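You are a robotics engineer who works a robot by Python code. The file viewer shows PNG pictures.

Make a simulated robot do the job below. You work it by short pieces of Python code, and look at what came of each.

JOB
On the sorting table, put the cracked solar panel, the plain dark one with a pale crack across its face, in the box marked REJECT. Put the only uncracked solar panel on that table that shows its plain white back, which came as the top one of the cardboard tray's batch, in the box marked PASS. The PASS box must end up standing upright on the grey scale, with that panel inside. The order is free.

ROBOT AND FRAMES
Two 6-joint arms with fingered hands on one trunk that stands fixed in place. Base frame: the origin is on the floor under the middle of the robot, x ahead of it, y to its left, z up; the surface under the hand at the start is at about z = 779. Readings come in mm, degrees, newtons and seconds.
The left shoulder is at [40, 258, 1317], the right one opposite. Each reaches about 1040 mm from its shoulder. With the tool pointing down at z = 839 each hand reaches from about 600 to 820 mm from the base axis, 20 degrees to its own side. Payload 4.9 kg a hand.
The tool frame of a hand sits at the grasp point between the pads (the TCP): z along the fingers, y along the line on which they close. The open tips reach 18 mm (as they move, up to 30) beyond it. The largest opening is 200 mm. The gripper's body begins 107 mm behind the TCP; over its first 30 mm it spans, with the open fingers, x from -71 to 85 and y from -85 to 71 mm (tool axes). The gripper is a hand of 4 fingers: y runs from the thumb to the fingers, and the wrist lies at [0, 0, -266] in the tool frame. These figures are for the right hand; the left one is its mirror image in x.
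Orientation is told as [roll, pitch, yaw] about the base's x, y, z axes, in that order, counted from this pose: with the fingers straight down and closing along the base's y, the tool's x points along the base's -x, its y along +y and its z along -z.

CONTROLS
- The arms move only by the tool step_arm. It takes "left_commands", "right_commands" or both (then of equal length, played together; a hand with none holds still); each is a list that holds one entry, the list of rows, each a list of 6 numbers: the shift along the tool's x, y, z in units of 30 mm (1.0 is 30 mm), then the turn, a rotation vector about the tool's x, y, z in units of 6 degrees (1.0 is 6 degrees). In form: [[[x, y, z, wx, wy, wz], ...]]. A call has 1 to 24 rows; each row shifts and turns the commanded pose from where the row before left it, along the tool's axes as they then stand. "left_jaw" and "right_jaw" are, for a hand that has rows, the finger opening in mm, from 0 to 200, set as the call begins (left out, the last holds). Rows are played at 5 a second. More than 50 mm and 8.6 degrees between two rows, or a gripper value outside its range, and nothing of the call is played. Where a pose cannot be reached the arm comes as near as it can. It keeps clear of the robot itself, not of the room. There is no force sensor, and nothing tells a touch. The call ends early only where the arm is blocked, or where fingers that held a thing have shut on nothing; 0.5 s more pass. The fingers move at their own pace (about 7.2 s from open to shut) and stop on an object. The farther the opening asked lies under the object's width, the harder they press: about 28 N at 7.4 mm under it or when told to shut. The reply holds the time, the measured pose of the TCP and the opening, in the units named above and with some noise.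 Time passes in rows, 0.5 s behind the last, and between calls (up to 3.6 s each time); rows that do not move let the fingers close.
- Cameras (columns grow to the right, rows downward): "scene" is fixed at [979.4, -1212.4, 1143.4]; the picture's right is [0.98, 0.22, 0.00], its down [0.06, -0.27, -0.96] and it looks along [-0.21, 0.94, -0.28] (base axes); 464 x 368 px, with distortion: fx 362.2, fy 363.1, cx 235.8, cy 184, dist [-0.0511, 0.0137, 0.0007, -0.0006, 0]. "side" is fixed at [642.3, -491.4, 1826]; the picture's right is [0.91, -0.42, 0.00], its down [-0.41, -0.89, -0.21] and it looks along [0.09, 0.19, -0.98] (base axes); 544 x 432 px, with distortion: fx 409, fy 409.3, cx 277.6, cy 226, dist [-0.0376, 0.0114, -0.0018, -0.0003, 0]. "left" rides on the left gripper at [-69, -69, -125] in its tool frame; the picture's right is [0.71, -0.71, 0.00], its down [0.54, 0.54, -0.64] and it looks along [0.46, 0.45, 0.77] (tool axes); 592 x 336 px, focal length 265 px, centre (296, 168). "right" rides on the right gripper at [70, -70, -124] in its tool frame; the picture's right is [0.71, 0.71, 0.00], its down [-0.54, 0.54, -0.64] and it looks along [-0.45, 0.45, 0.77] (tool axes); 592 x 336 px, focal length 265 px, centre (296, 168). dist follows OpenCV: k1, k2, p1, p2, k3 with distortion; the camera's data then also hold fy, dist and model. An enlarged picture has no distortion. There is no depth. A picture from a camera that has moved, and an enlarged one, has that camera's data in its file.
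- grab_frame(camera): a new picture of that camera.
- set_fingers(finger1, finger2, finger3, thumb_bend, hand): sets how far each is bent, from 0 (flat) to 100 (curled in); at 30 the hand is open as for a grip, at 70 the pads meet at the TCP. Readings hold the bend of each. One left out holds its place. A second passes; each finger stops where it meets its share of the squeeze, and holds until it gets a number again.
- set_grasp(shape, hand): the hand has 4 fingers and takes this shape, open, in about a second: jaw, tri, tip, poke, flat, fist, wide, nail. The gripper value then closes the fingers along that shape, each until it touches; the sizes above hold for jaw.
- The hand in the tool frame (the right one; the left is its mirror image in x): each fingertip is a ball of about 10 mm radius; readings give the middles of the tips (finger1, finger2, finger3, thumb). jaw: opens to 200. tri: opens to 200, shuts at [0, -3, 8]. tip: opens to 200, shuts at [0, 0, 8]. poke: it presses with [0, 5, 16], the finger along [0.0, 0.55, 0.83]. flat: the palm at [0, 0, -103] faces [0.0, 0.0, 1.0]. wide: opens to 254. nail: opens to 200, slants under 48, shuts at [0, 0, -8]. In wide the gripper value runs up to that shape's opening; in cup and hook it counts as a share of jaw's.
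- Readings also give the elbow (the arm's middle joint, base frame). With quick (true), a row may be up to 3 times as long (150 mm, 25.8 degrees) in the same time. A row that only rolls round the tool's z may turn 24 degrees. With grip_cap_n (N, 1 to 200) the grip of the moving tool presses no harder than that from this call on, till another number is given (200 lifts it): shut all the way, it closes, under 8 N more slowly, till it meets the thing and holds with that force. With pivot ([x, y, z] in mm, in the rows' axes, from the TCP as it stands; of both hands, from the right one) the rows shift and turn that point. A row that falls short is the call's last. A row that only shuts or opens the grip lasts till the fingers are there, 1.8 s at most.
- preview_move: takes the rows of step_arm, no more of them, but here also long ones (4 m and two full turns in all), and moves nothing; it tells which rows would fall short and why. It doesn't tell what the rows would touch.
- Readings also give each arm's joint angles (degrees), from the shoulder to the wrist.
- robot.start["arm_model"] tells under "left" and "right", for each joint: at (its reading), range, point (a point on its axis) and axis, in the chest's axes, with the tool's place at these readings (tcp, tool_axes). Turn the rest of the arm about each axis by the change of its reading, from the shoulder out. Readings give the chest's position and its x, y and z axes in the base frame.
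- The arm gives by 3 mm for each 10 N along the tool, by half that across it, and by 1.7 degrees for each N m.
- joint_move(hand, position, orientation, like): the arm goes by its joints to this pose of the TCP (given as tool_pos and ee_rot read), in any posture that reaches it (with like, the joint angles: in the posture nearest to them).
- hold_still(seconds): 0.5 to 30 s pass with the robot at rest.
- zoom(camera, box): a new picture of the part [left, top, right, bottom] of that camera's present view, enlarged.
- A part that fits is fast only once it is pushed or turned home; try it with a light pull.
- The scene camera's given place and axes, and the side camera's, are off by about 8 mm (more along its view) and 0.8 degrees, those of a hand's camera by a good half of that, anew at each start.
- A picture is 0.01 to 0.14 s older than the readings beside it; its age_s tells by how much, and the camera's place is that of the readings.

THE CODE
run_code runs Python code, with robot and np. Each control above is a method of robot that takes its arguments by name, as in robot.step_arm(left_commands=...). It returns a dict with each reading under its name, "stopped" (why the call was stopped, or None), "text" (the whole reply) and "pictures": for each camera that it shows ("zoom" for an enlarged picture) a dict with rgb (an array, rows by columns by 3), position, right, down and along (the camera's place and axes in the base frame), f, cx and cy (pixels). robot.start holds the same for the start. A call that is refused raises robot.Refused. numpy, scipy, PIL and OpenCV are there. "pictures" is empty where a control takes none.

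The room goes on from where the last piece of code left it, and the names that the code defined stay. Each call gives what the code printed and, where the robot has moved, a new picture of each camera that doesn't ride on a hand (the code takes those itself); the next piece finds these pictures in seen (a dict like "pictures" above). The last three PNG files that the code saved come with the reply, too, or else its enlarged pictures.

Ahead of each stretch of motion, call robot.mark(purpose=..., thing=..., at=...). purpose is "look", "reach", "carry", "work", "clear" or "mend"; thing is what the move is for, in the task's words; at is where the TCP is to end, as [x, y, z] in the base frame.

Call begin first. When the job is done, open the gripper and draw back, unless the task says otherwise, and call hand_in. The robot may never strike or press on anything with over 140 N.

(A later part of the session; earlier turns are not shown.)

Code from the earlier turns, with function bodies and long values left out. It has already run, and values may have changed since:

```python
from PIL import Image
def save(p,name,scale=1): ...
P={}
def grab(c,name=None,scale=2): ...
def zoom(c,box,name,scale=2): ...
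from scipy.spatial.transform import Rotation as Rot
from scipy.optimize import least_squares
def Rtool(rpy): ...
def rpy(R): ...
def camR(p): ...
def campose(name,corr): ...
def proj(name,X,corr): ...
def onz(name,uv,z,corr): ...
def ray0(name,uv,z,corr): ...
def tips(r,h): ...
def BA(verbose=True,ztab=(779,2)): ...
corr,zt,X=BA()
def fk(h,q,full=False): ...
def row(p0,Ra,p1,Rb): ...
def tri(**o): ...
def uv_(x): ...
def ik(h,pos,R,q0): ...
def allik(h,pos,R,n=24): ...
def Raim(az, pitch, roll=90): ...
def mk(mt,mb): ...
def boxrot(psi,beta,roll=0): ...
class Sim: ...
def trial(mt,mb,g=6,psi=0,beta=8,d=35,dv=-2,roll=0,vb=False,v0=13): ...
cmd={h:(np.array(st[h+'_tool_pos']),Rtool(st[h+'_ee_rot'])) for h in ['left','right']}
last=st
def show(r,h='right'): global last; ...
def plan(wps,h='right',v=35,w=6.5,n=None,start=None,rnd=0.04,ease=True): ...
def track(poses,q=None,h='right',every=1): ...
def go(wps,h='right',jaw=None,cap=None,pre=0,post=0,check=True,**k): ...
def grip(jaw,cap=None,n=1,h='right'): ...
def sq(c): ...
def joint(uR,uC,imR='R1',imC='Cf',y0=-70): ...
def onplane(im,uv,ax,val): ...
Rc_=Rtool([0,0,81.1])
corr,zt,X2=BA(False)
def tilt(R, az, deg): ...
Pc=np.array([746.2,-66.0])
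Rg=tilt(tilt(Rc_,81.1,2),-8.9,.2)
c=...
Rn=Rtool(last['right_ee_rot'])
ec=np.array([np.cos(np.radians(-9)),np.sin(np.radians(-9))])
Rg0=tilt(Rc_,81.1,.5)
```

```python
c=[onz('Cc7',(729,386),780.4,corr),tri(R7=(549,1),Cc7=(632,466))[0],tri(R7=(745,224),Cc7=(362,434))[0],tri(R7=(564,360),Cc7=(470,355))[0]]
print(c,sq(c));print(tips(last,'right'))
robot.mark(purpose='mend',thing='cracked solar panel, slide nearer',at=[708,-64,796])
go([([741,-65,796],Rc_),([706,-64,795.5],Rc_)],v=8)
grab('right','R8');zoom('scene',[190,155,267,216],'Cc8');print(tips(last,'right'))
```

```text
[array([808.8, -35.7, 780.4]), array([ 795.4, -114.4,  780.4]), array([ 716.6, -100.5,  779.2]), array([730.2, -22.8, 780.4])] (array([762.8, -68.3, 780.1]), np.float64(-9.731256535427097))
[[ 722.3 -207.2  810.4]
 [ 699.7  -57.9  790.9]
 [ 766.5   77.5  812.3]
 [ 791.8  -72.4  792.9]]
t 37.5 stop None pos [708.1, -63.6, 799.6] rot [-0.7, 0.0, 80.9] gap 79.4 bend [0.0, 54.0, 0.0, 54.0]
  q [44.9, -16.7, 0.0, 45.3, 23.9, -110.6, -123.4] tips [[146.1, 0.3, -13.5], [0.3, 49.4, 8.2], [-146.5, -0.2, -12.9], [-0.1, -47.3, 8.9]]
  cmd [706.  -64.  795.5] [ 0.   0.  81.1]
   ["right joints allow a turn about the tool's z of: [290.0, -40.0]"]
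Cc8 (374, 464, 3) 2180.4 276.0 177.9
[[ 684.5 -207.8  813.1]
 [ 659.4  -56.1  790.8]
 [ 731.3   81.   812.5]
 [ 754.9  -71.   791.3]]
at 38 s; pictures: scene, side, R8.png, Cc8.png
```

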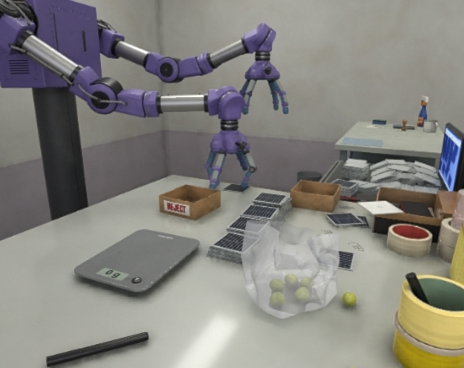

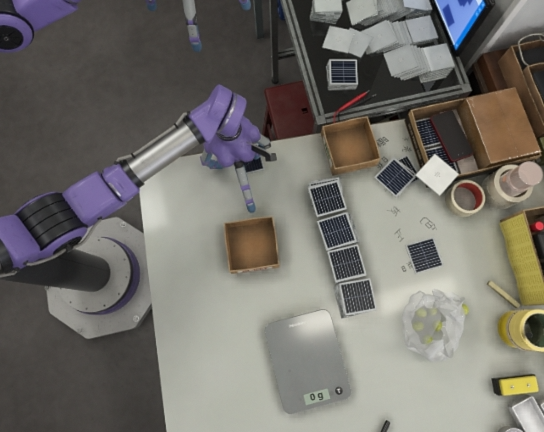

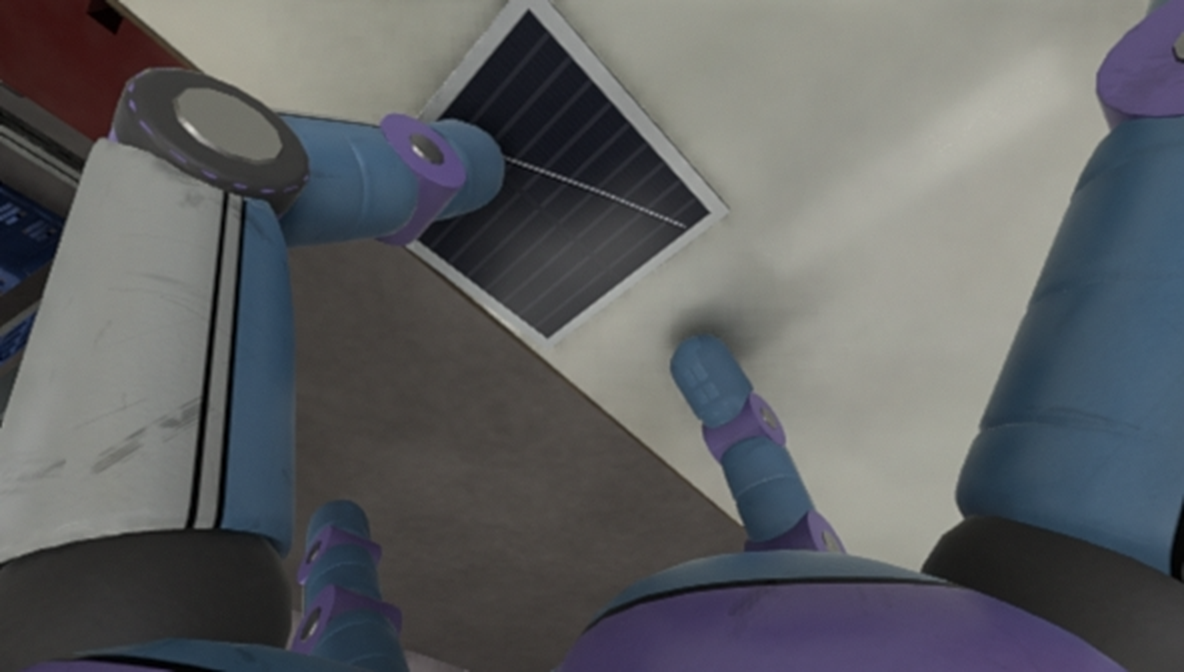

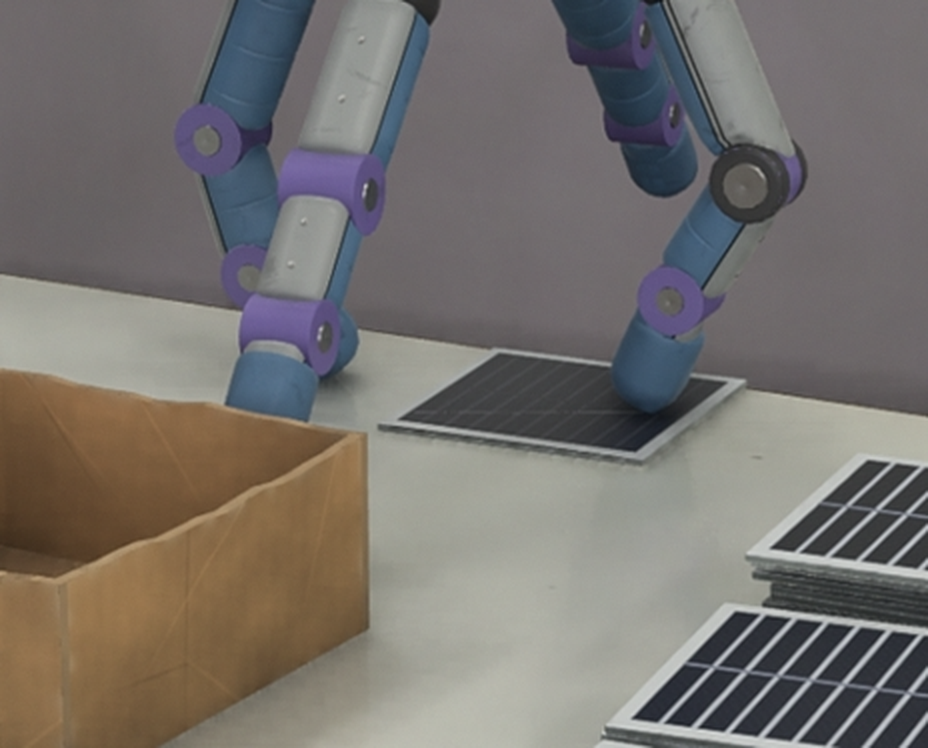

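```python
c=[onz('Cc8',(747,380),780.4,corr),onz('Cc8',(643,458),780.4,corr),tri(R8=(728,211),Cc8=(378,425))[0],tri(R8=(547,351),Cc8=(494,349))[0]]
print(c,sq(c));Pc,yw=sq(c);Pc=Pc[:2];Rg=Rtool([0,0,yw+90])
robot.mark(purpose='mend',thing='cracked solar panel, grip anew',at=[float(Pc[0]),float(Pc[1]),793])
go([([708,-64,808],None)],n=2)
go([([*Pc,808],Rg)],n=3,jaw=92)
go([([*Pc,792.5],Rg)],n=3)
grab('right','R9a');print(tips(last,'right'))
grip(71,cap=20)
grab('right','R9');zoom('scene',[195,155,272,216],'Cc9');print(tips(last,'right'))
```

```text
[array([779.1, -36.7, 780.4]), array([ 764.6, -114.5,  780.4]), array([685.7, -99.4, 779.5]), array([699.8, -20.8, 779.8])] (array([732.3, -67.8, 780. ]), np.float64(-10.758928066906282))
t 38.4 stop None pos [707.3, -63.9, 807.5] rot [0.0, 0.0, 81.0] gap 80.7 bend [0.0, 54.0, 0.0, 54.0]
  q [45.7, -16.7, 0.0, 45.2, 25.3, -112.6, -122.4] tips [[146.1, 0.3, -13.5], [0.3, 49.4, 8.2], [-146.5, -0.2, -12.9], [-0.1, -49.9, 8.0]]
  cmd [708. -64. 808.] [ 0.   0.  81.1]
   ["right joints allow a turn about the tool's z of: [290.0, -50.0]"]
t 39.5 stop None pos [731.9, -68.1, 809.1] rot [0.0, 0.0, 79.1] gap 92.4 bend [0.0, 52.0, 0.0, 51.0]
  q [53.0, -15.2, 0.0, 33.1, 24.4, -105.6, -123.1] tips [[146.1, 0.3, -13.5], [0.4, 56.0, 7.3], [-146.5, -0.2, -12.9], [0.0, -55.9, 8.2]]
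  cmd [732.3 -67.8 808. ] [ 0.   0.  79.2]
   ["right joints allow a turn about the tool's z of: [290.0, -40.0]"]
t 40.6 stop None pos [732.4, -68.4, 797.9] rot [0.2, -0.1, 79.2] gap 94.1 bend [0.0, 51.0, 0.0, 51.0]
  q [54.6, -14.9, 0.0, 28.8, 23.2, -101.9, -124.4] tips [[146.1, 0.3, -13.5], [0.4, 56.0, 7.3], [-146.5, -0.2, -12.9], [0.0, -55.9, 8.2]]
  cmd [732.3 -67.8 792.5] [ 0.   0.  79.2]
   ["right joints allow a turn about the tool's z of: [290.0, -40.0]"]
[[ 704.8 -211.9  811.1]
 [ 677.3  -58.3  790.8]
 [ 760.1   75.4  811.1]
 [ 787.3  -78.9  789.5]]
t 41.3 stop None pos [734.7, -67.3, 796.9] rot [-0.2, -0.1, 79.2] gap 69.5 bend [0.0, 58.0, 0.0, 56.0]
  q [54.1, -15.0, 0.0, 29.5, 22.6, -101.5, -124.6] tips [[144.4, 0.1, -13.1], [-0.1, 42.3, 5.5], [-143.4, -0.3, -10.7], [0.0, -41.9, 6.1]]
  cmd [732.3 -67.8 792.5] [ 0.   0.  79.2]
   ["right joints allow a turn about the tool's z of: [290.0, -40.0]"]
Cc9 (374, 464, 3) 2180.4 245.9 177.9
[[ 707.5 -209.1  809.7]
 [ 693.2  -59.3  791.3]
 [ 761.8   73.5  807.9]
 [ 775.9  -75.1  790.9]]
at 42 s; pictures: scene, side, R9a.png, R9.png, Cc9.png
```

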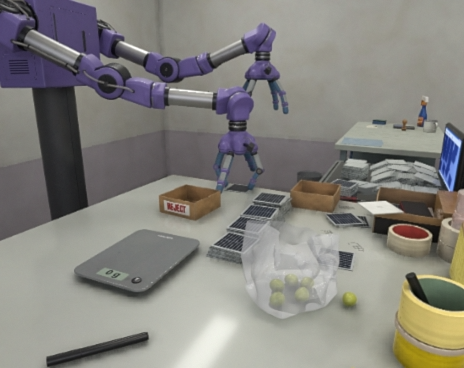

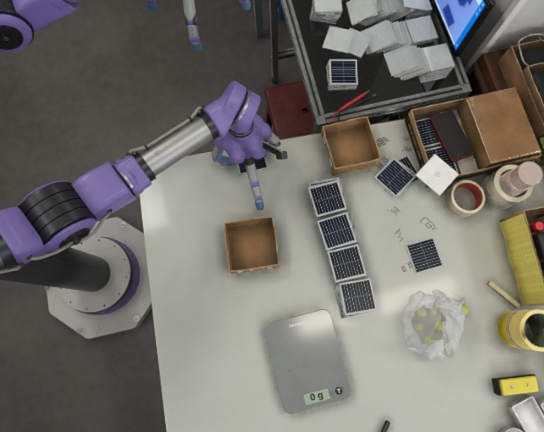

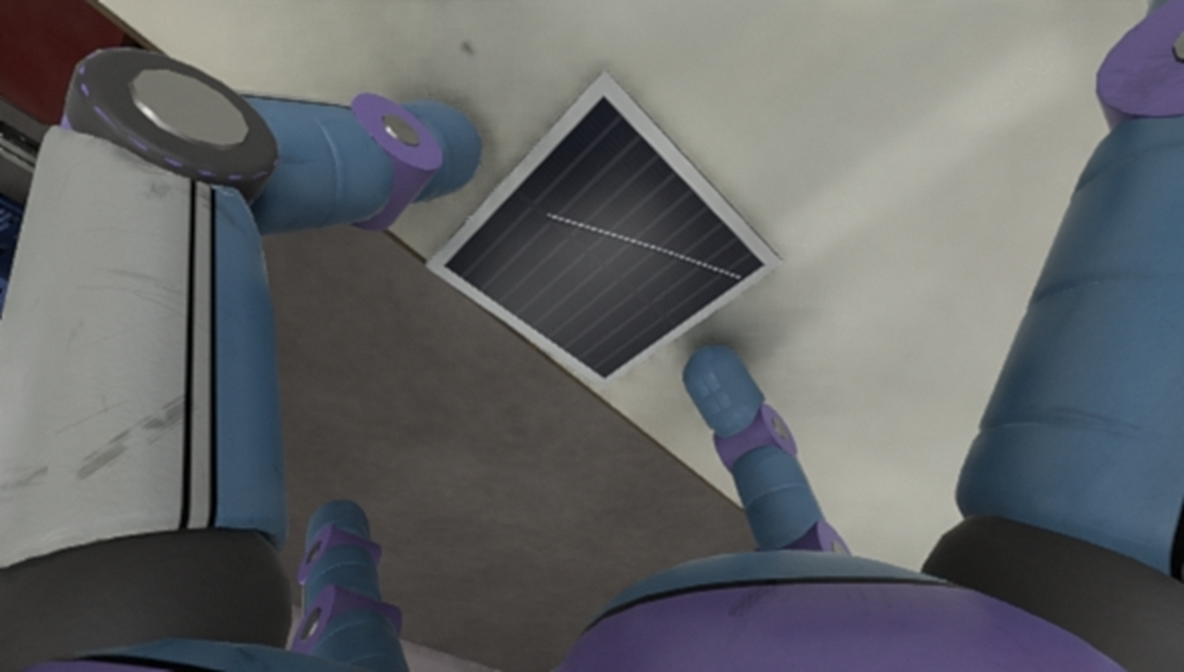

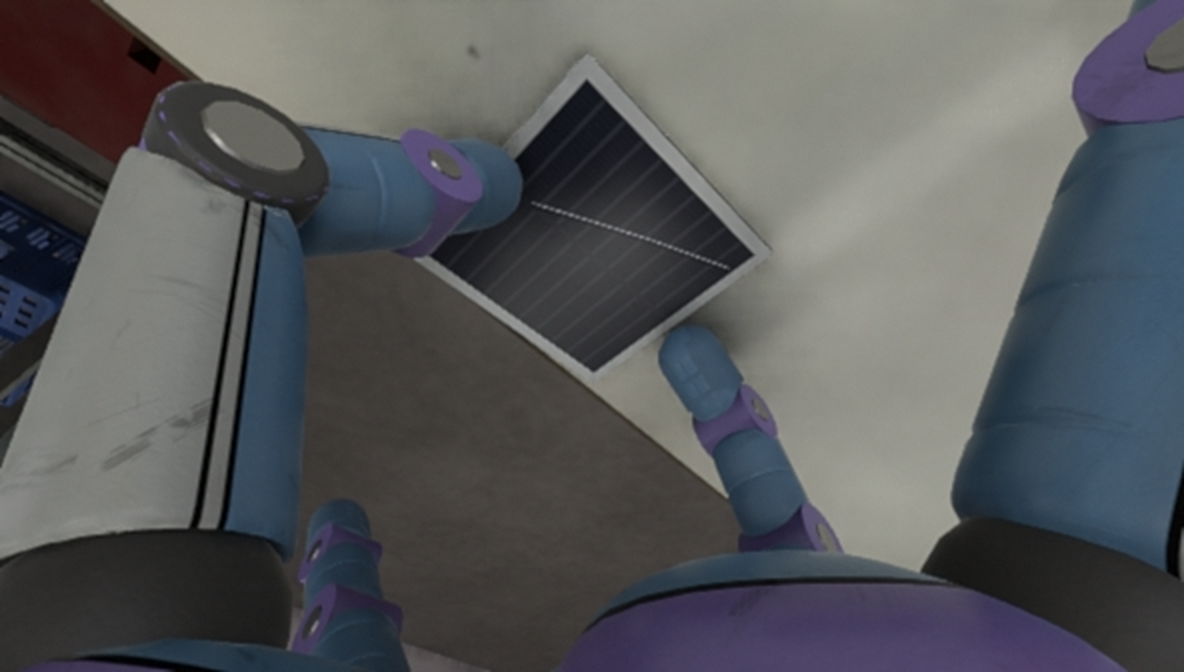

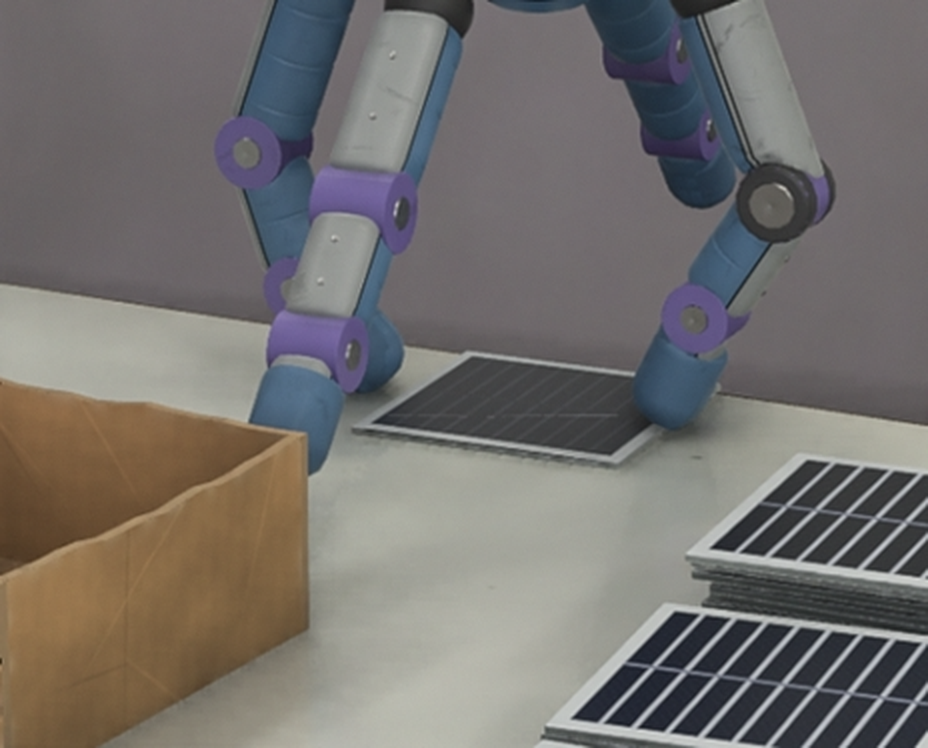

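```python
c=[tri(R9=(590,54),Cc9=(617,459))[0],tri(R9=(772,252),Cc9=(353,427))[0],tri(R9=(592,382),Cc9=(466,352))[0]]
def intool(x): return Rtool(last['right_ee_rot']).T@(np.array(x)-np.array(last['right_tool_pos']))
print(c,[intool(x) for x in c])
def crop(name,box,out,s=4):
    im=Image.fromarray(P[name]['rgb'].astype(np.uint8)).crop([b//2 for b in box]);im.resize((im.width*s*2,im.height*s*2),Image.BICUBIC).save(out)
crop('Cc9',(320,300,760,480),'a.png',2);zoom('right',[210,50,310,130],'Rt9');zoom('right',[290,135,390,200],'Rf9')
```

```text
[array([ 772.2, -114.8,  780.9]), array([ 695.5, -100.7,  780.5]), array([709.7, -22.5, 780.3])] [array([ 39.6, -45.7,  16.1]), array([40.2, 32.3, 16.2]), array([-39.2,  33. ,  16.6])]
Rt9 (336, 592, 3) 1113.1 447.2 495.6
Rf9 (336, 592, 3) 1369.9 68.6 170.6
at 42 s; pictures: a.png, Rt9.png, Rf9.png
```

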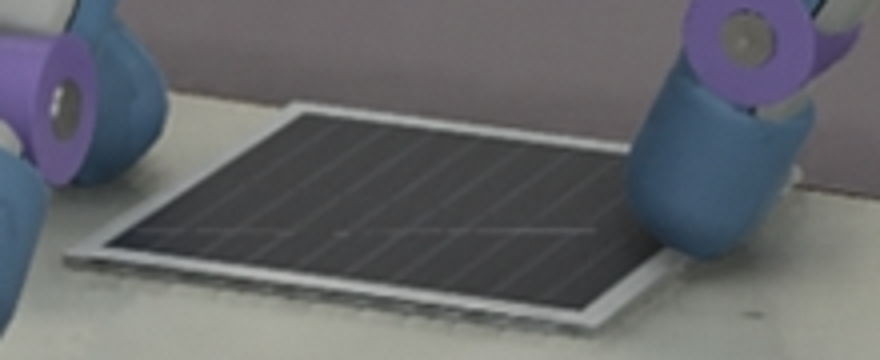

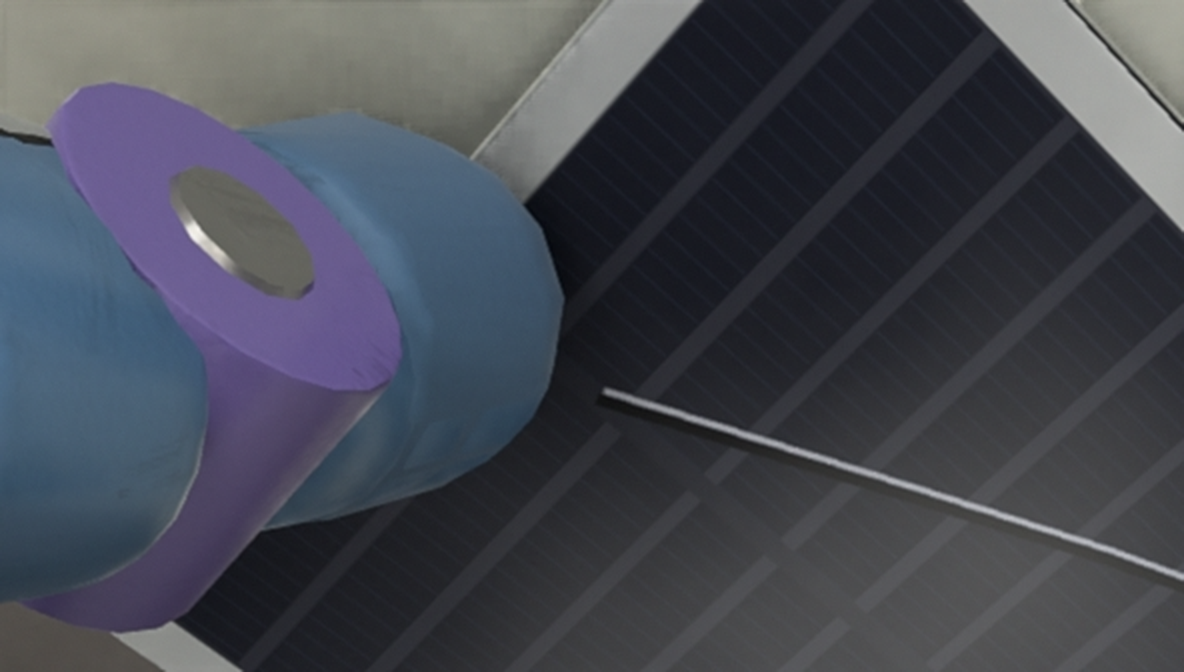

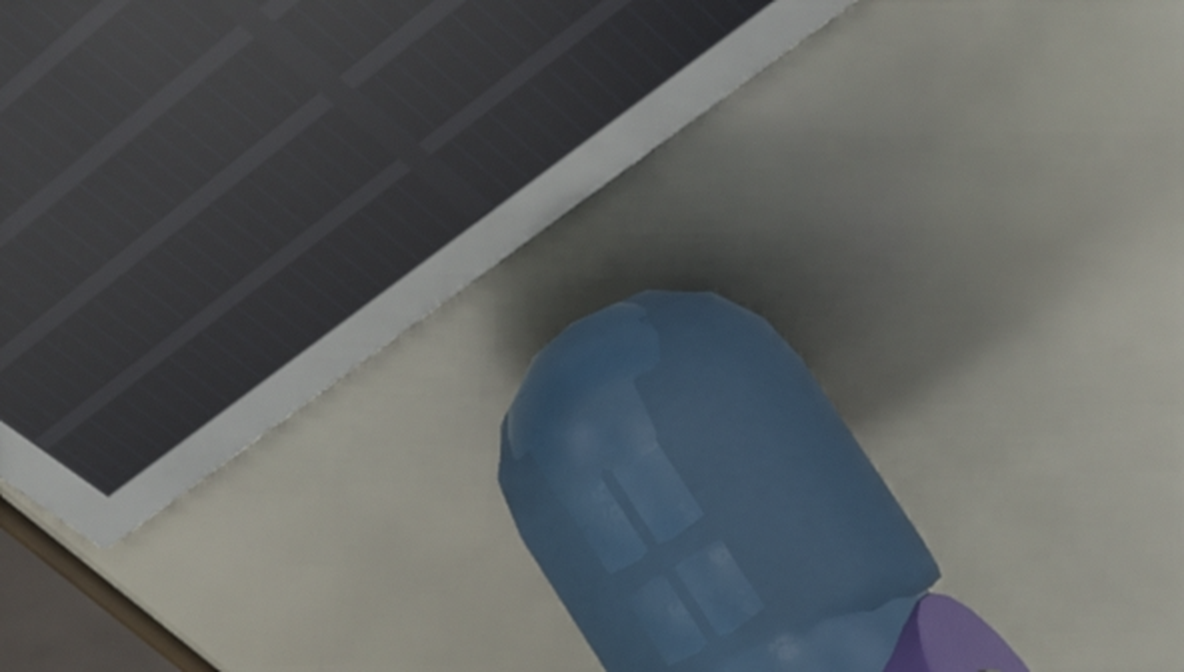

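```python
robot.mark(purpose='reach',thing='cracked solar panel',at=[738,-69,791])
go([([*(Pc+5*ec),791],Rg)],n=2,jaw=58,cap=16,post=4)
grab('right','R10');zoom('scene',[195,155,272,216],'Cc10');print(tips(last,'right'))
```

```text
t 43.8 stop None pos [737.1, -68.4, 794.4] rot [-0.1, -0.2, 79.2] gap 65.5 bend [24.0, 58.0, 23.0, 55.0]
  q [56.5, -14.7, 0.0, 24.9, 22.1, -98.8, -125.5] tips [[118.9, 0.6, 5.0], [-1.1, 42.2, 3.9], [-119.0, -0.1, 5.2], [0.3, -41.2, 3.6]]
  cmd [737.2 -68.6 791. ] [ 0.   0.  79.2]
   ["right joints allow a turn about the tool's z of: [290.0, -40.0]"]
Cc10 (374, 464, 3) 2180.4 245.9 177.9
[[ 714.2 -185.1  789. ]
 [ 695.9  -59.4  790.4]
 [ 759.5   48.5  789.6]
 [ 777.5  -76.4  790.9]]
at 44 s; pictures: scene, side, R10.png, Cc10.png
```

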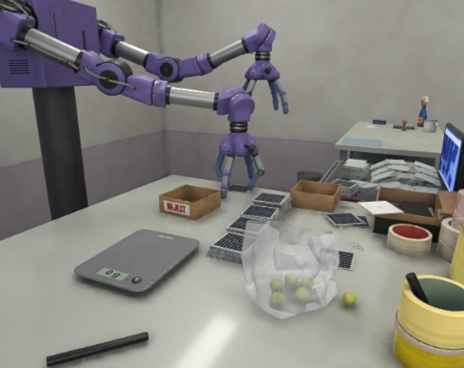

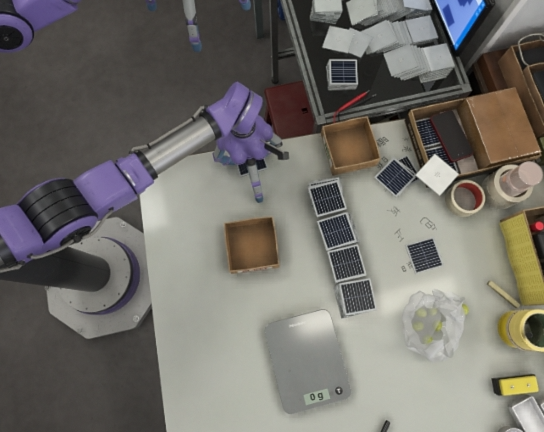

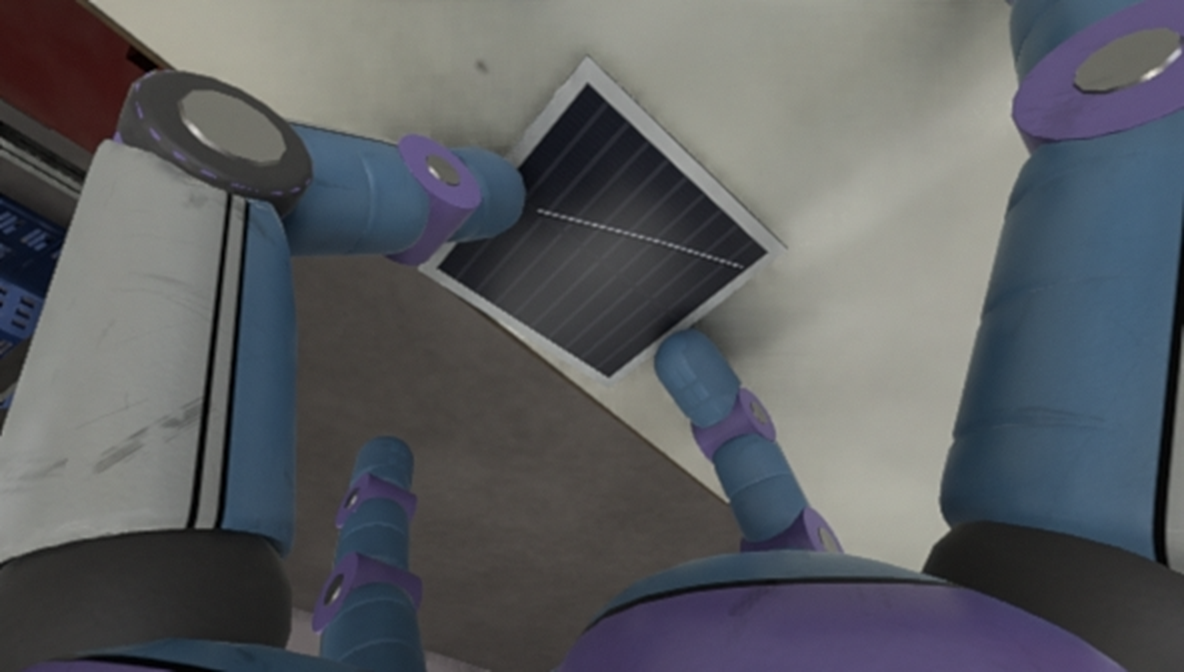

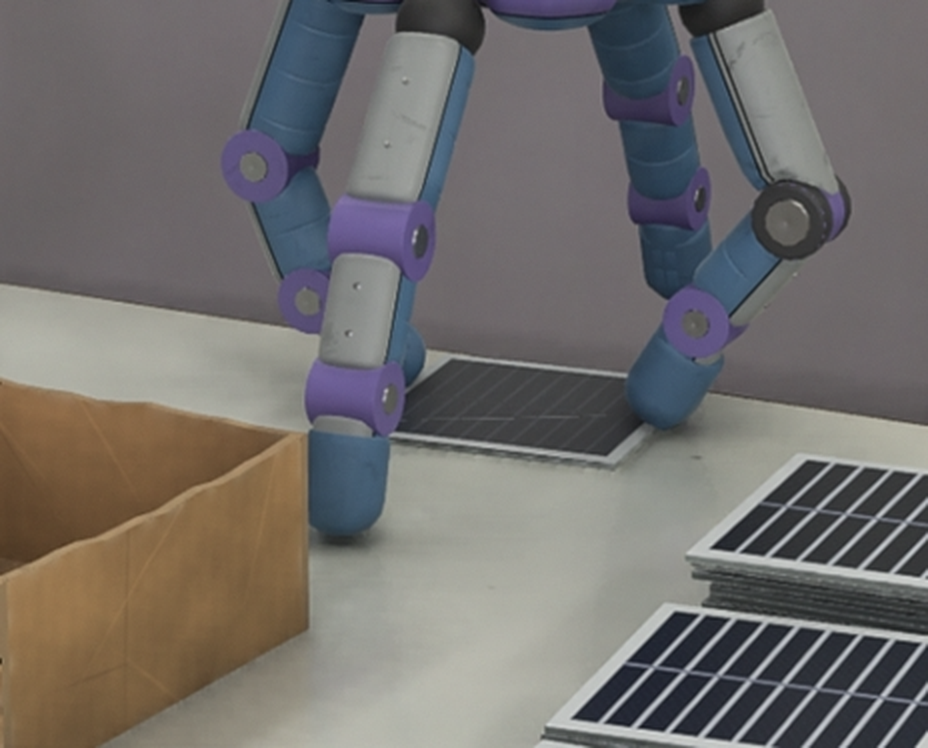

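```python
robot.mark(purpose='carry',thing='cracked solar panel',at=[646,-294,815])
p=cmd['right'][0].copy()
go([([p[0],p[1],815],None)],n=4)
grab('right','R11');zoom('scene',[195,155,272,216],'Cc11');print(tips(last,'right'))
```

```text
t 45.0 stop None pos [737.3, -69.1, 813.6] rot [-0.1, -0.2, 79.2] gap 65.5 bend [26.0, 58.0, 25.0, 55.0]
  q [54.2, -15.1, 0.0, 32.0, 24.5, -105.4, -123.1] tips [[115.9, 0.0, 6.6], [0.2, 40.9, 4.3], [-116.9, -0.1, 5.9], [0.8, -41.0, 3.2]]
  cmd [737.2 -68.6 815. ] [ 0.   0.  79.2]
   ["right joints allow a turn about the tool's z of: [290.0, -40.0]"]
Cc11 (374, 464, 3) 2180.4 245.9 177.9
[[ 715.6 -182.9  806.6]
 [ 697.1  -61.6  809.2]
 [ 759.3   45.7  808.1]
 [ 777.4  -77.6  810.5]]
at 45 s; pictures: scene, side, R11.png, Cc11.png
```

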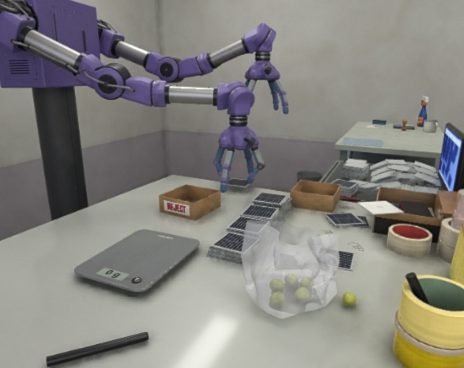

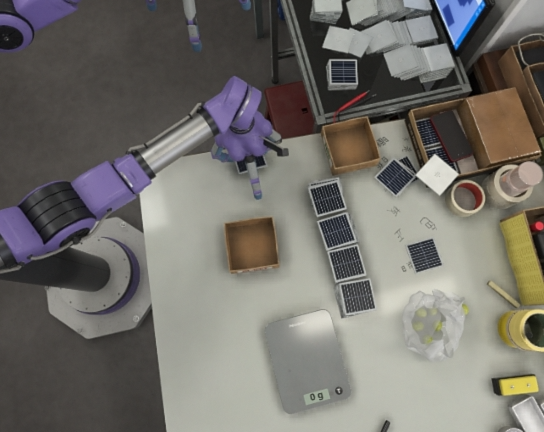

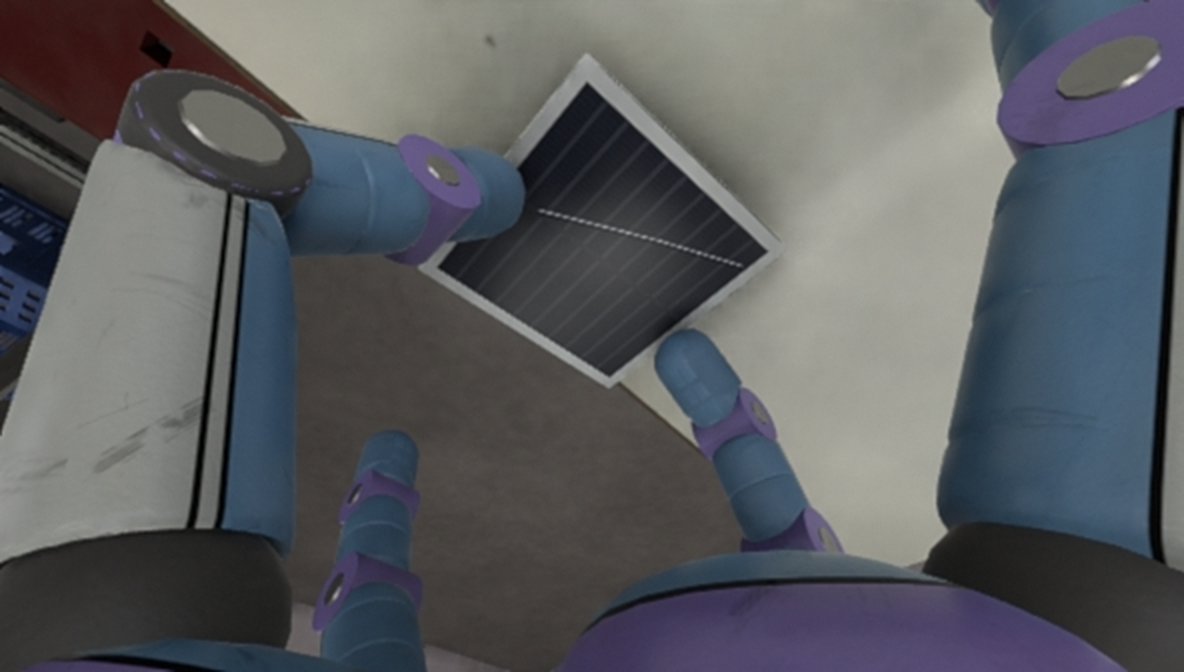

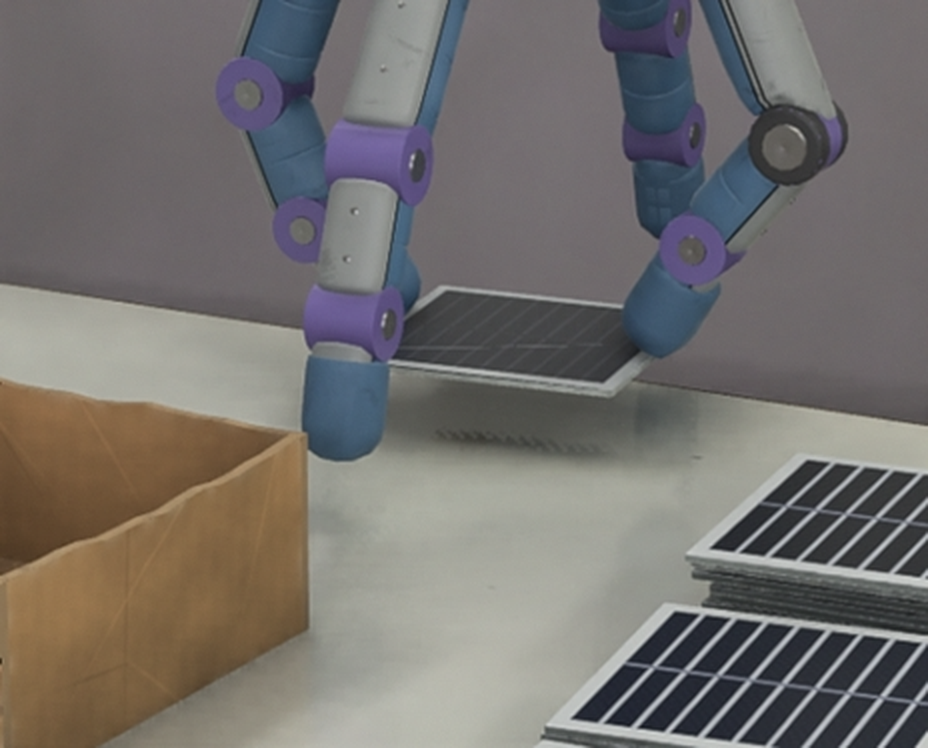

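```python
zoom('side',[206,208,296,280],'Sr11')
robot.mark(purpose='carry',thing='cracked solar panel',at=[647,-294,805])
Rj=Rtool([0,0,116.5])
go([([732,-75,868],Rtool([0,0,83])),([647,-294,872],Rj),([647,-294,856],Rj)],v=22,w=5)
grab('right','R12')
```

```text
Sr11 (435, 544, 3) 2465.7 432.6 108.5
t 48.6 stop None pos [646.9, -294.0, 856.5] rot [-0.2, -0.2, 116.5] gap 65.4 bend [26.0, 59.0, 26.0, 55.0]
  q [31.5, 4.4, 0.0, 78.4, 59.6, -141.9, -152.1] tips [[115.9, 0.0, 6.6], [0.2, 40.9, 4.3], [-116.6, 0.2, 8.2], [0.8, -41.0, 3.2]]
  cmd [ 647. -294.  856.] [  0.    0.  116.5]
   ["right joints allow a turn about the tool's z of: [320.0, -20.0]"]
at 49 s; pictures: scene, side, Sr11.png, R12.png
```

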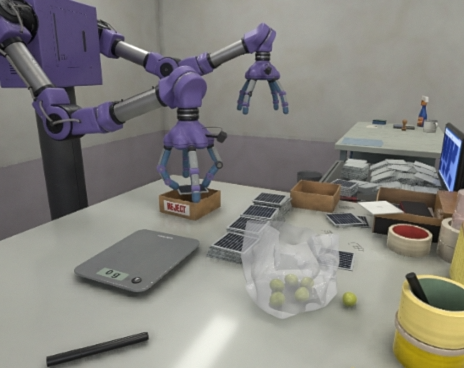

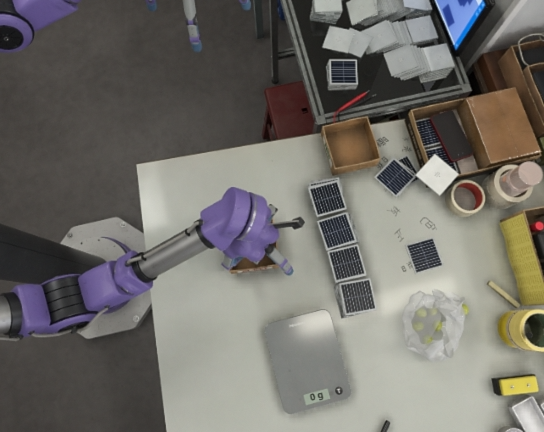

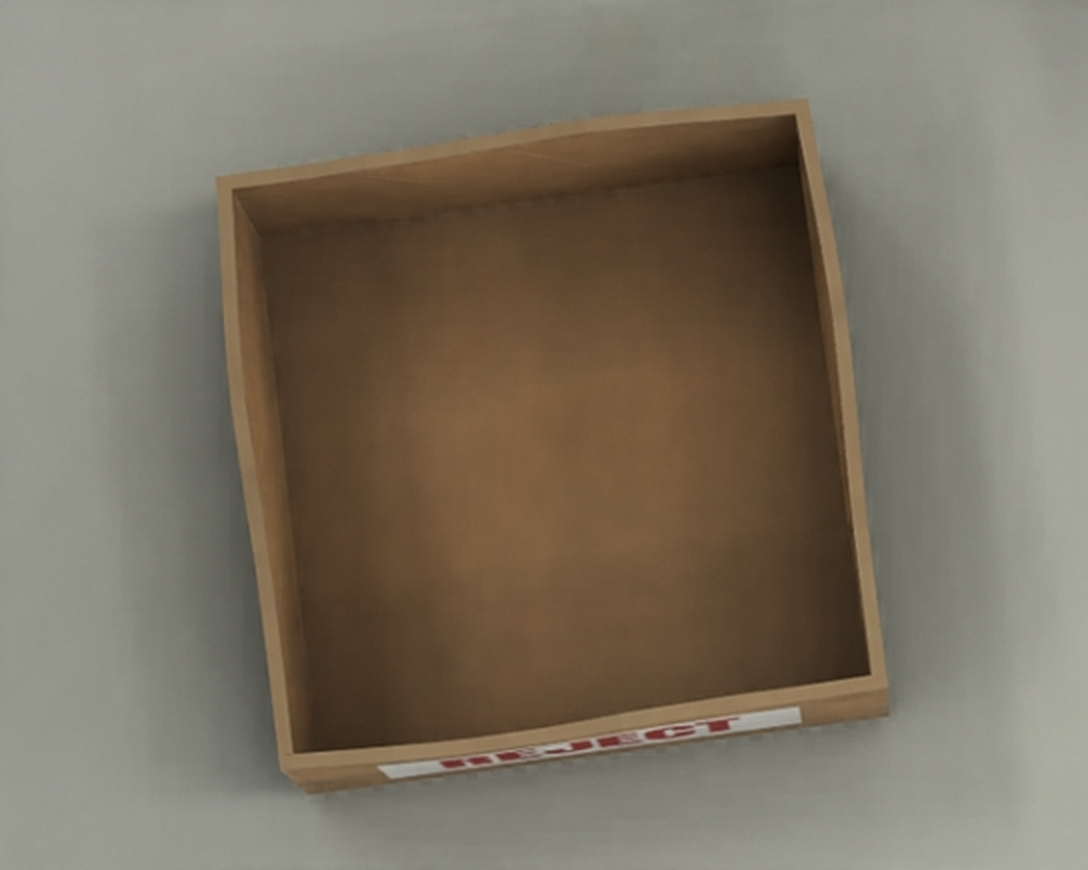

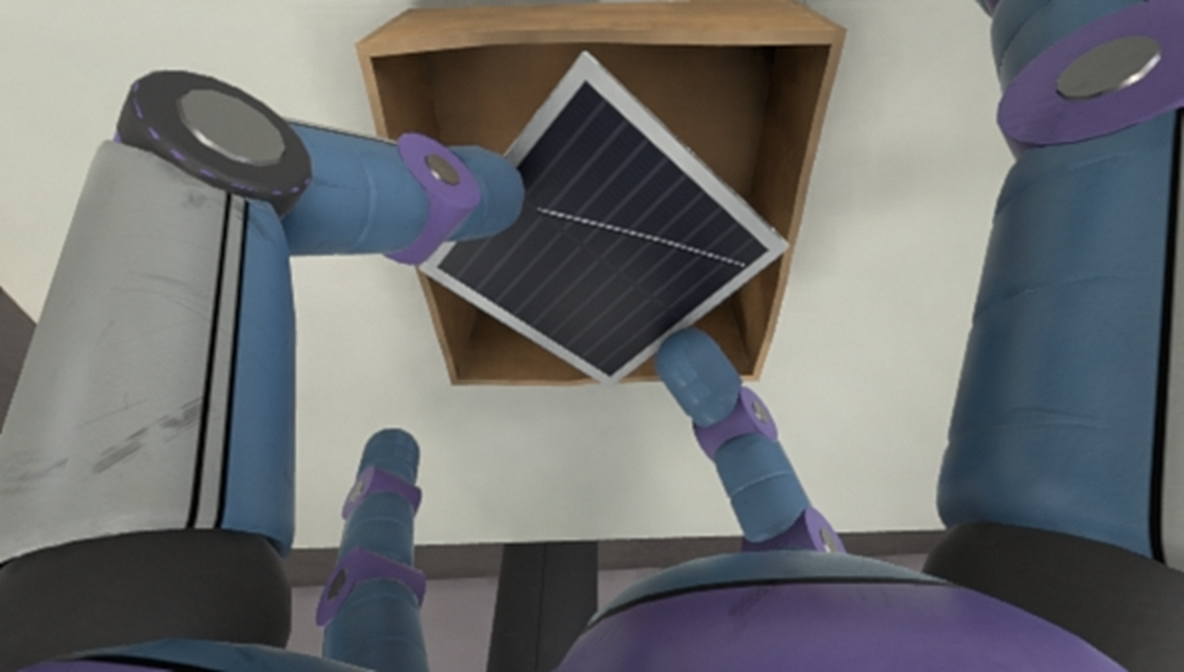

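```python
def fitsq(views,side,x0):
    # views: {image:[uv or None]*4}; square pose fit; corners in cyclic order
    L=np.array([[1,1,0],[1,-1,0],[-1,-1,0],[-1,1,0]])*side/2
    best=None
    for sg in (1,-1):
      for y0 in (0,90,180,270):
        f=lambda a:a[:3]+Rot.from_euler('xyz',a[3:],degrees=True).apply(L*[1,sg,1])
        r=least_squares(lambda a:np.concatenate([proj(im,f(a)[i],corr)-u for im,us in views.items() for i,u in enumerate(us) if u is not None]),[*x0,0,0,y0])
        if abs(r.x[3])<60 and abs(r.x[4])<60 and (best is None or r.cost<best[0]): best=(r.cost,f(r.x))
    return best[1],best[0]
b,e=fitsq({'R12':[(357,44),(845,29),(759,379),(451,385)]},125,[647,-294,828]);print(b,e,sq(b))
c,e=fitsq({'R12':[(586,50),(790,244),(611,385),(418,268)]},80,[647,-294,842]);print(c,e,sq(c))
print(sq([onz('Sr11',p,828.3,corr) for p in [(217,178),(808,99),(885,686),(281,768)]]))
d=(sq(b)[0]-sq(c)[0])[:2];print(d)
if np.linalg.norm(d)<4:
    p=cmd['right'][0][:2]+d
    go([([*p,848],Rj),([*p,804],Rj)],v=9)
    grab('right','R13');zoom('scene',[150,165,230,228],'Cr13')
```

```text
[[ 723.8 -254.   829.1]
 [ 686.7 -373.3  828.1]
 [ 567.4 -336.3  828.6]
 [ 604.4 -216.9  829.7]] 0.7770815187710687 (array([ 645.6, -295.1,  828.9]), np.float64(-17.236632543839438))
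[[ 706.4 -310.7  844. ]
 [ 637.5 -351.3  842.9]
 [ 596.9 -282.4  842.7]
 [ 665.8 -241.8  843.9]] 0.11389778286295703 (array([ 651.6, -296.6,  843.4]), np.float64(30.509780967733054))
(array([ 646.7, -295.3,  828.3]), np.float64(-17.331897567166443))
[-6.1  1.4]
at 49 s; pictures: none, as the robot has not moved
```

```python
p=cmd['right'][0][:2].copy()
go([([*(p+[-5.3,1.2]),850],Rj),([*(p+[-5.3,1.2]),830],Rj),([*(p+[-3.3,0]),806],Rj)],v=8)
grab('right','R13');zoom('scene',[150,165,230,228],'Cr13')
```

```text
t 50.8 stop None pos [644.0, -292.6, 806.2] rot [-0.1, -0.2, 116.5] gap 65.4 bend [26.0, 59.0, 26.0, 54.0]
  q [29.2, 4.0, 0.0, 74.8, 51.6, -131.1, -159.9] tips [[115.9, 0.0, 6.6], [0.2, 40.9, 4.3], [-116.6, 0.2, 8.2], [0.8, -41.0, 3.2]]
  cmd [ 643.7 -294.   806. ] [  0.    0.  116.5]
   ["right joints allow a turn about the tool's z of: [330.0, -10.0]"]
Cr13 (374, 464, 3) 2092.9 497.3 114.5
at 51 s; pictures: scene, side, R13.png, Cr13.png
```

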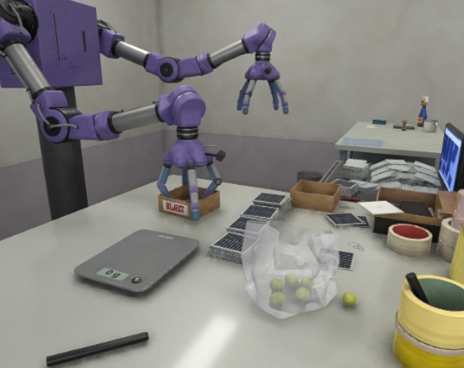

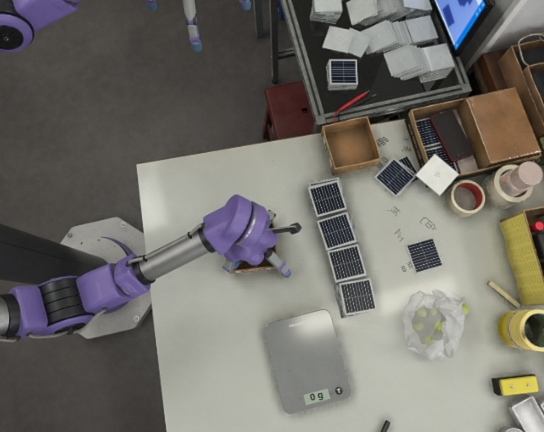

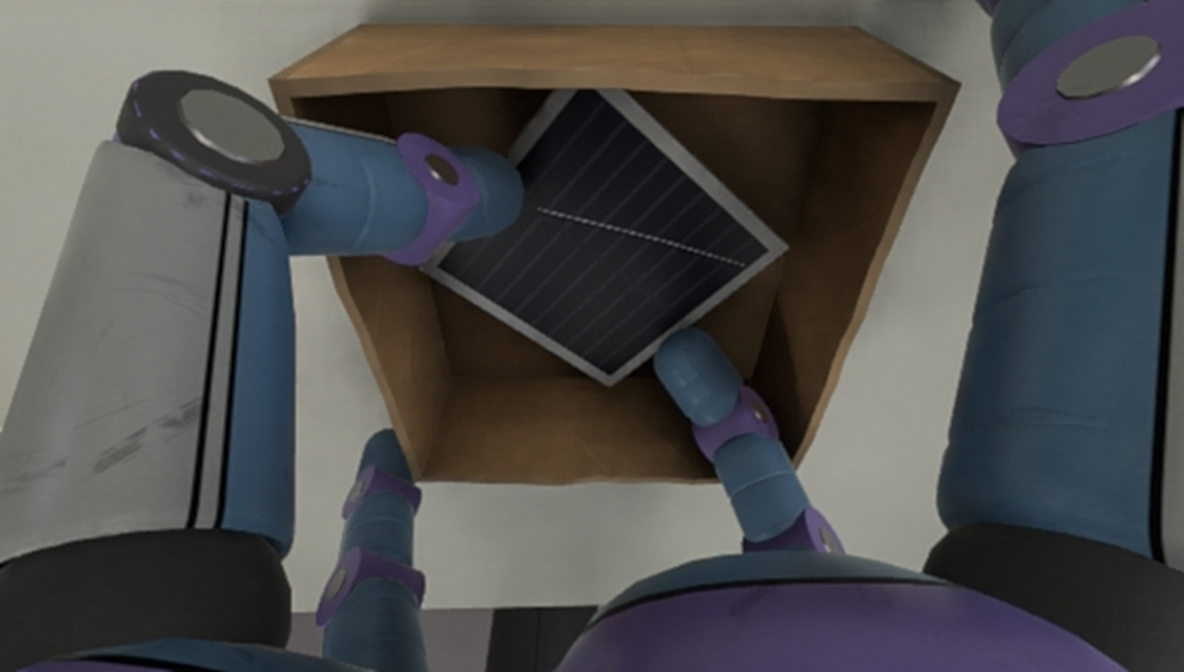

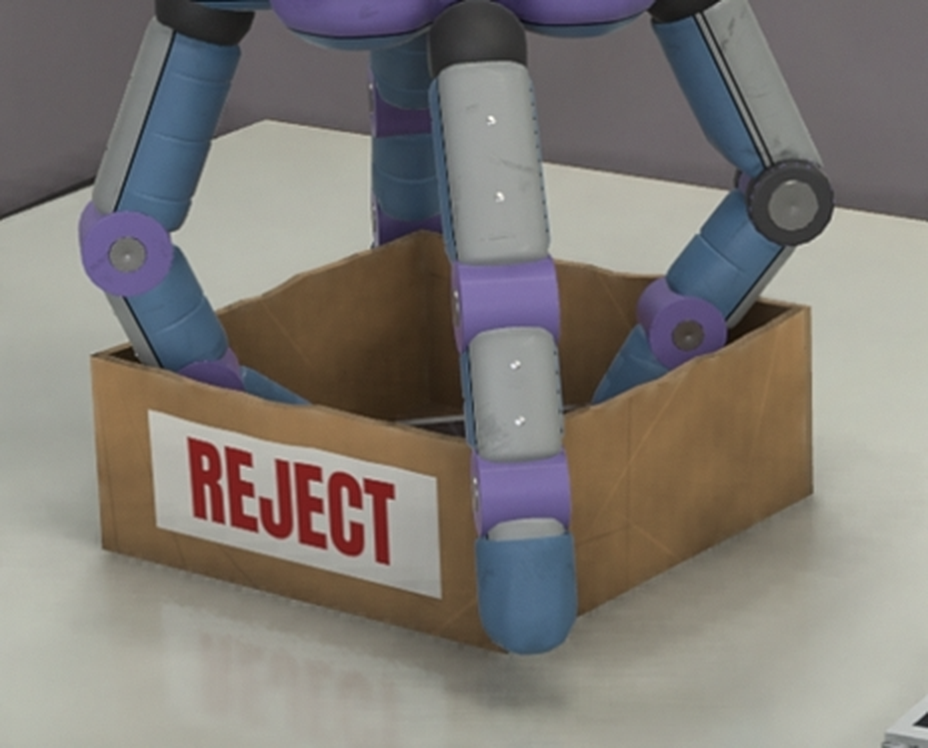

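```python
p=cmd['right'][0].copy()
go([([p[0]+1,p[1]-.5,802],Rj)],n=1)
robot.mark(purpose='clear',thing='cracked solar panel',at=[646,-295,880])
grip(80)
go([([646,-295,880],Rj)],v=20)
grab('right','R14')
print('frame',tri(Sp=(110,103),Cp=(497,212)),onz('Sp',(110,103),800,corr),onz('Sp',(62,0),800,corr),onz('Sp',(140,200),800,corr))
nm=(X['p1']+X['p4'])/2;ub=np.array([np.cos(np.radians(-11.7)),np.sin(np.radians(-11.7)),0]);print(nm)
def hookpose(drag,pitch,az,side,zT,ins=16,r=22):
    R=Rot.from_rotvec(-np.radians(side)*ub).as_matrix()@Raim(az,pitch)
    T=nm+ub*(ins-drag);T[2]=zT
    return T-R@[0,-r,8],R
HP=[hookpose(25,42,-2,10,885),hookpose(0,40,-2,10,850),hookpose(0,40,-2,10,825),hookpose(12,47,-4,9,822),hookpose(40,59,-7,7,820),hookpose(80,71,-10,4,818),hookpose(125,82,-11.7,0,816)]
q=np.array(last['right_joint angles'])
for p,R in HP:
    q,e=ik('right',p,R,q);print(p,q,round(e,1),'B',p+R@[0,22,8],'kn',p+R@[0,63,-45],'lat',p+R@[146,0,-13],p+R@[-146,0,-13])
```

```text
t 51.2 stop None pos [644.0, -294.3, 802.7] rot [0.0, -0.3, 116.6] gap 65.4 bend [26.0, 59.0, 26.0, 54.0]
  q [29.1, 4.1, 0.0, 74.3, 51.0, -130.2, -160.6] tips [[115.9, 0.0, 6.6], [0.2, 40.9, 4.3], [-116.6, 0.2, 8.2], [0.8, -41.0, 3.2]]
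  cmd [ 644.7 -294.5  802. ] [  0.    0.  116.5]
   ["right joints allow a turn about the tool's z of: [330.0, -10.0]"]
t 53.8 stop None pos [644.4, -294.1, 803.2] rot [-0.4, -0.1, 116.4] gap 78.2 bend [0.0, 55.0, 0.0, 54.0]
  q [28.9, 4.2, 0.0, 74.7, 51.0, -129.8, -160.7] tips [[144.5, 0.4, -11.9], [0.7, 47.4, 8.0], [-146.3, 0.5, -12.7], [-0.2, -47.9, 7.7]]
  cmd [ 644.7 -294.5  802. ] [  0.    0.  116.5]
   ["right joints allow a turn about the tool's z of: [330.0, -10.0]"]
t 55.5 stop None pos [644.4, -295.1, 880.0] rot [-0.3, -0.2, 116.6] gap 80.0 bend [0.0, 54.0, 0.0, 54.0]
  q [32.3, 4.6, 0.0, 80.8, 65.3, -148.8, -146.4] tips [[142.2, -0.8, -8.8], [0.1, 49.8, 8.1], [-146.3, 0.5, -12.7], [0.5, -48.8, 8.7]]
  cmd [ 646. -295.  880.] [  0.    0.  116.5]
   ["right joints allow a turn about the tool's z of: [310.0, -20.0]"]
frame (array([974.3, -33.9, 796.9]), 108.4) [951.7 -39.9 800. ] [953.1 -12.  800. ] [947.3 -64.5 800. ]
[ 936.1 -147.1  828.2]
[ 906.2 -146.4  874.8] [  45.6  -12.7    0.    44.1  -14.6  -54.7 -150.8] 0.0 B [ 896.7 -149.7  853.7] kn [ 830.1 -146.4  860.5] lat [ 892.2 -288.3  908.6] [901.5  -0.8 858.6]
[ 931.1 -151.6  839.1] [  55.9  -10.9    0.    19.9  -26.4  -38.2 -143.3] 0.0 B [ 922.3 -155.   817.6] kn [ 855.5 -152.1  822.2] lat [ 916.8 -293.6  872.6] [926.1  -6.  822.6]
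[ 931.1 -151.6  814.1] [  59.5  -10.5    0.     9.7  -34.3  -31.4 -137.1] 6.7 B [ 922.3 -155.   792.6] kn [ 855.5 -152.1  797.2] lat [ 916.8 -293.6  847.6] [926.1  -6.  797.6]
[ 918.2 -147.8  813.4] [  61.1  -11.2    0.     9.7  -25.1  -40.4 -138.5] 8.4 B [ 906.9 -150.2  793. ] kn [ 841.3 -143.8  805.1] lat [ 899.8 -289.6  845.6] [919.5  -1.8 800.4]
[ 889.6 -140.   815.8] [  63.8  -11.8    0.     9.7  -11.3  -55.3 -137.9] 10.9 B [ 874.6 -140.3  797.9] kn [ 813.2 -129.8  822.6] lat [ 865.7 -281.7  844.6] [900.9   6.  809.2]
[ 850.3 -130.   818.4] [  65.9  -11.8    0.     9.7    2.2  -69.6 -135.1] 9.9 B [ 832.2 -127.9  803.8] kn [ 777.6 -115.6  840.6] lat [ 821.1 -271.9  840.9] [871.6  15.  820.5]
[ 806.9 -120.4  820.9] [  67.1  -10.8    0.     9.7   16.   -82.  -133. ] 5.3 B [ 786.7 -116.2  809.9] kn [ 739.7 -106.4  856.7] lat [ 775.5 -263.   833.7] [834.7  23.  833.7]
at 55 s; pictures: scene, side, R14.png
```

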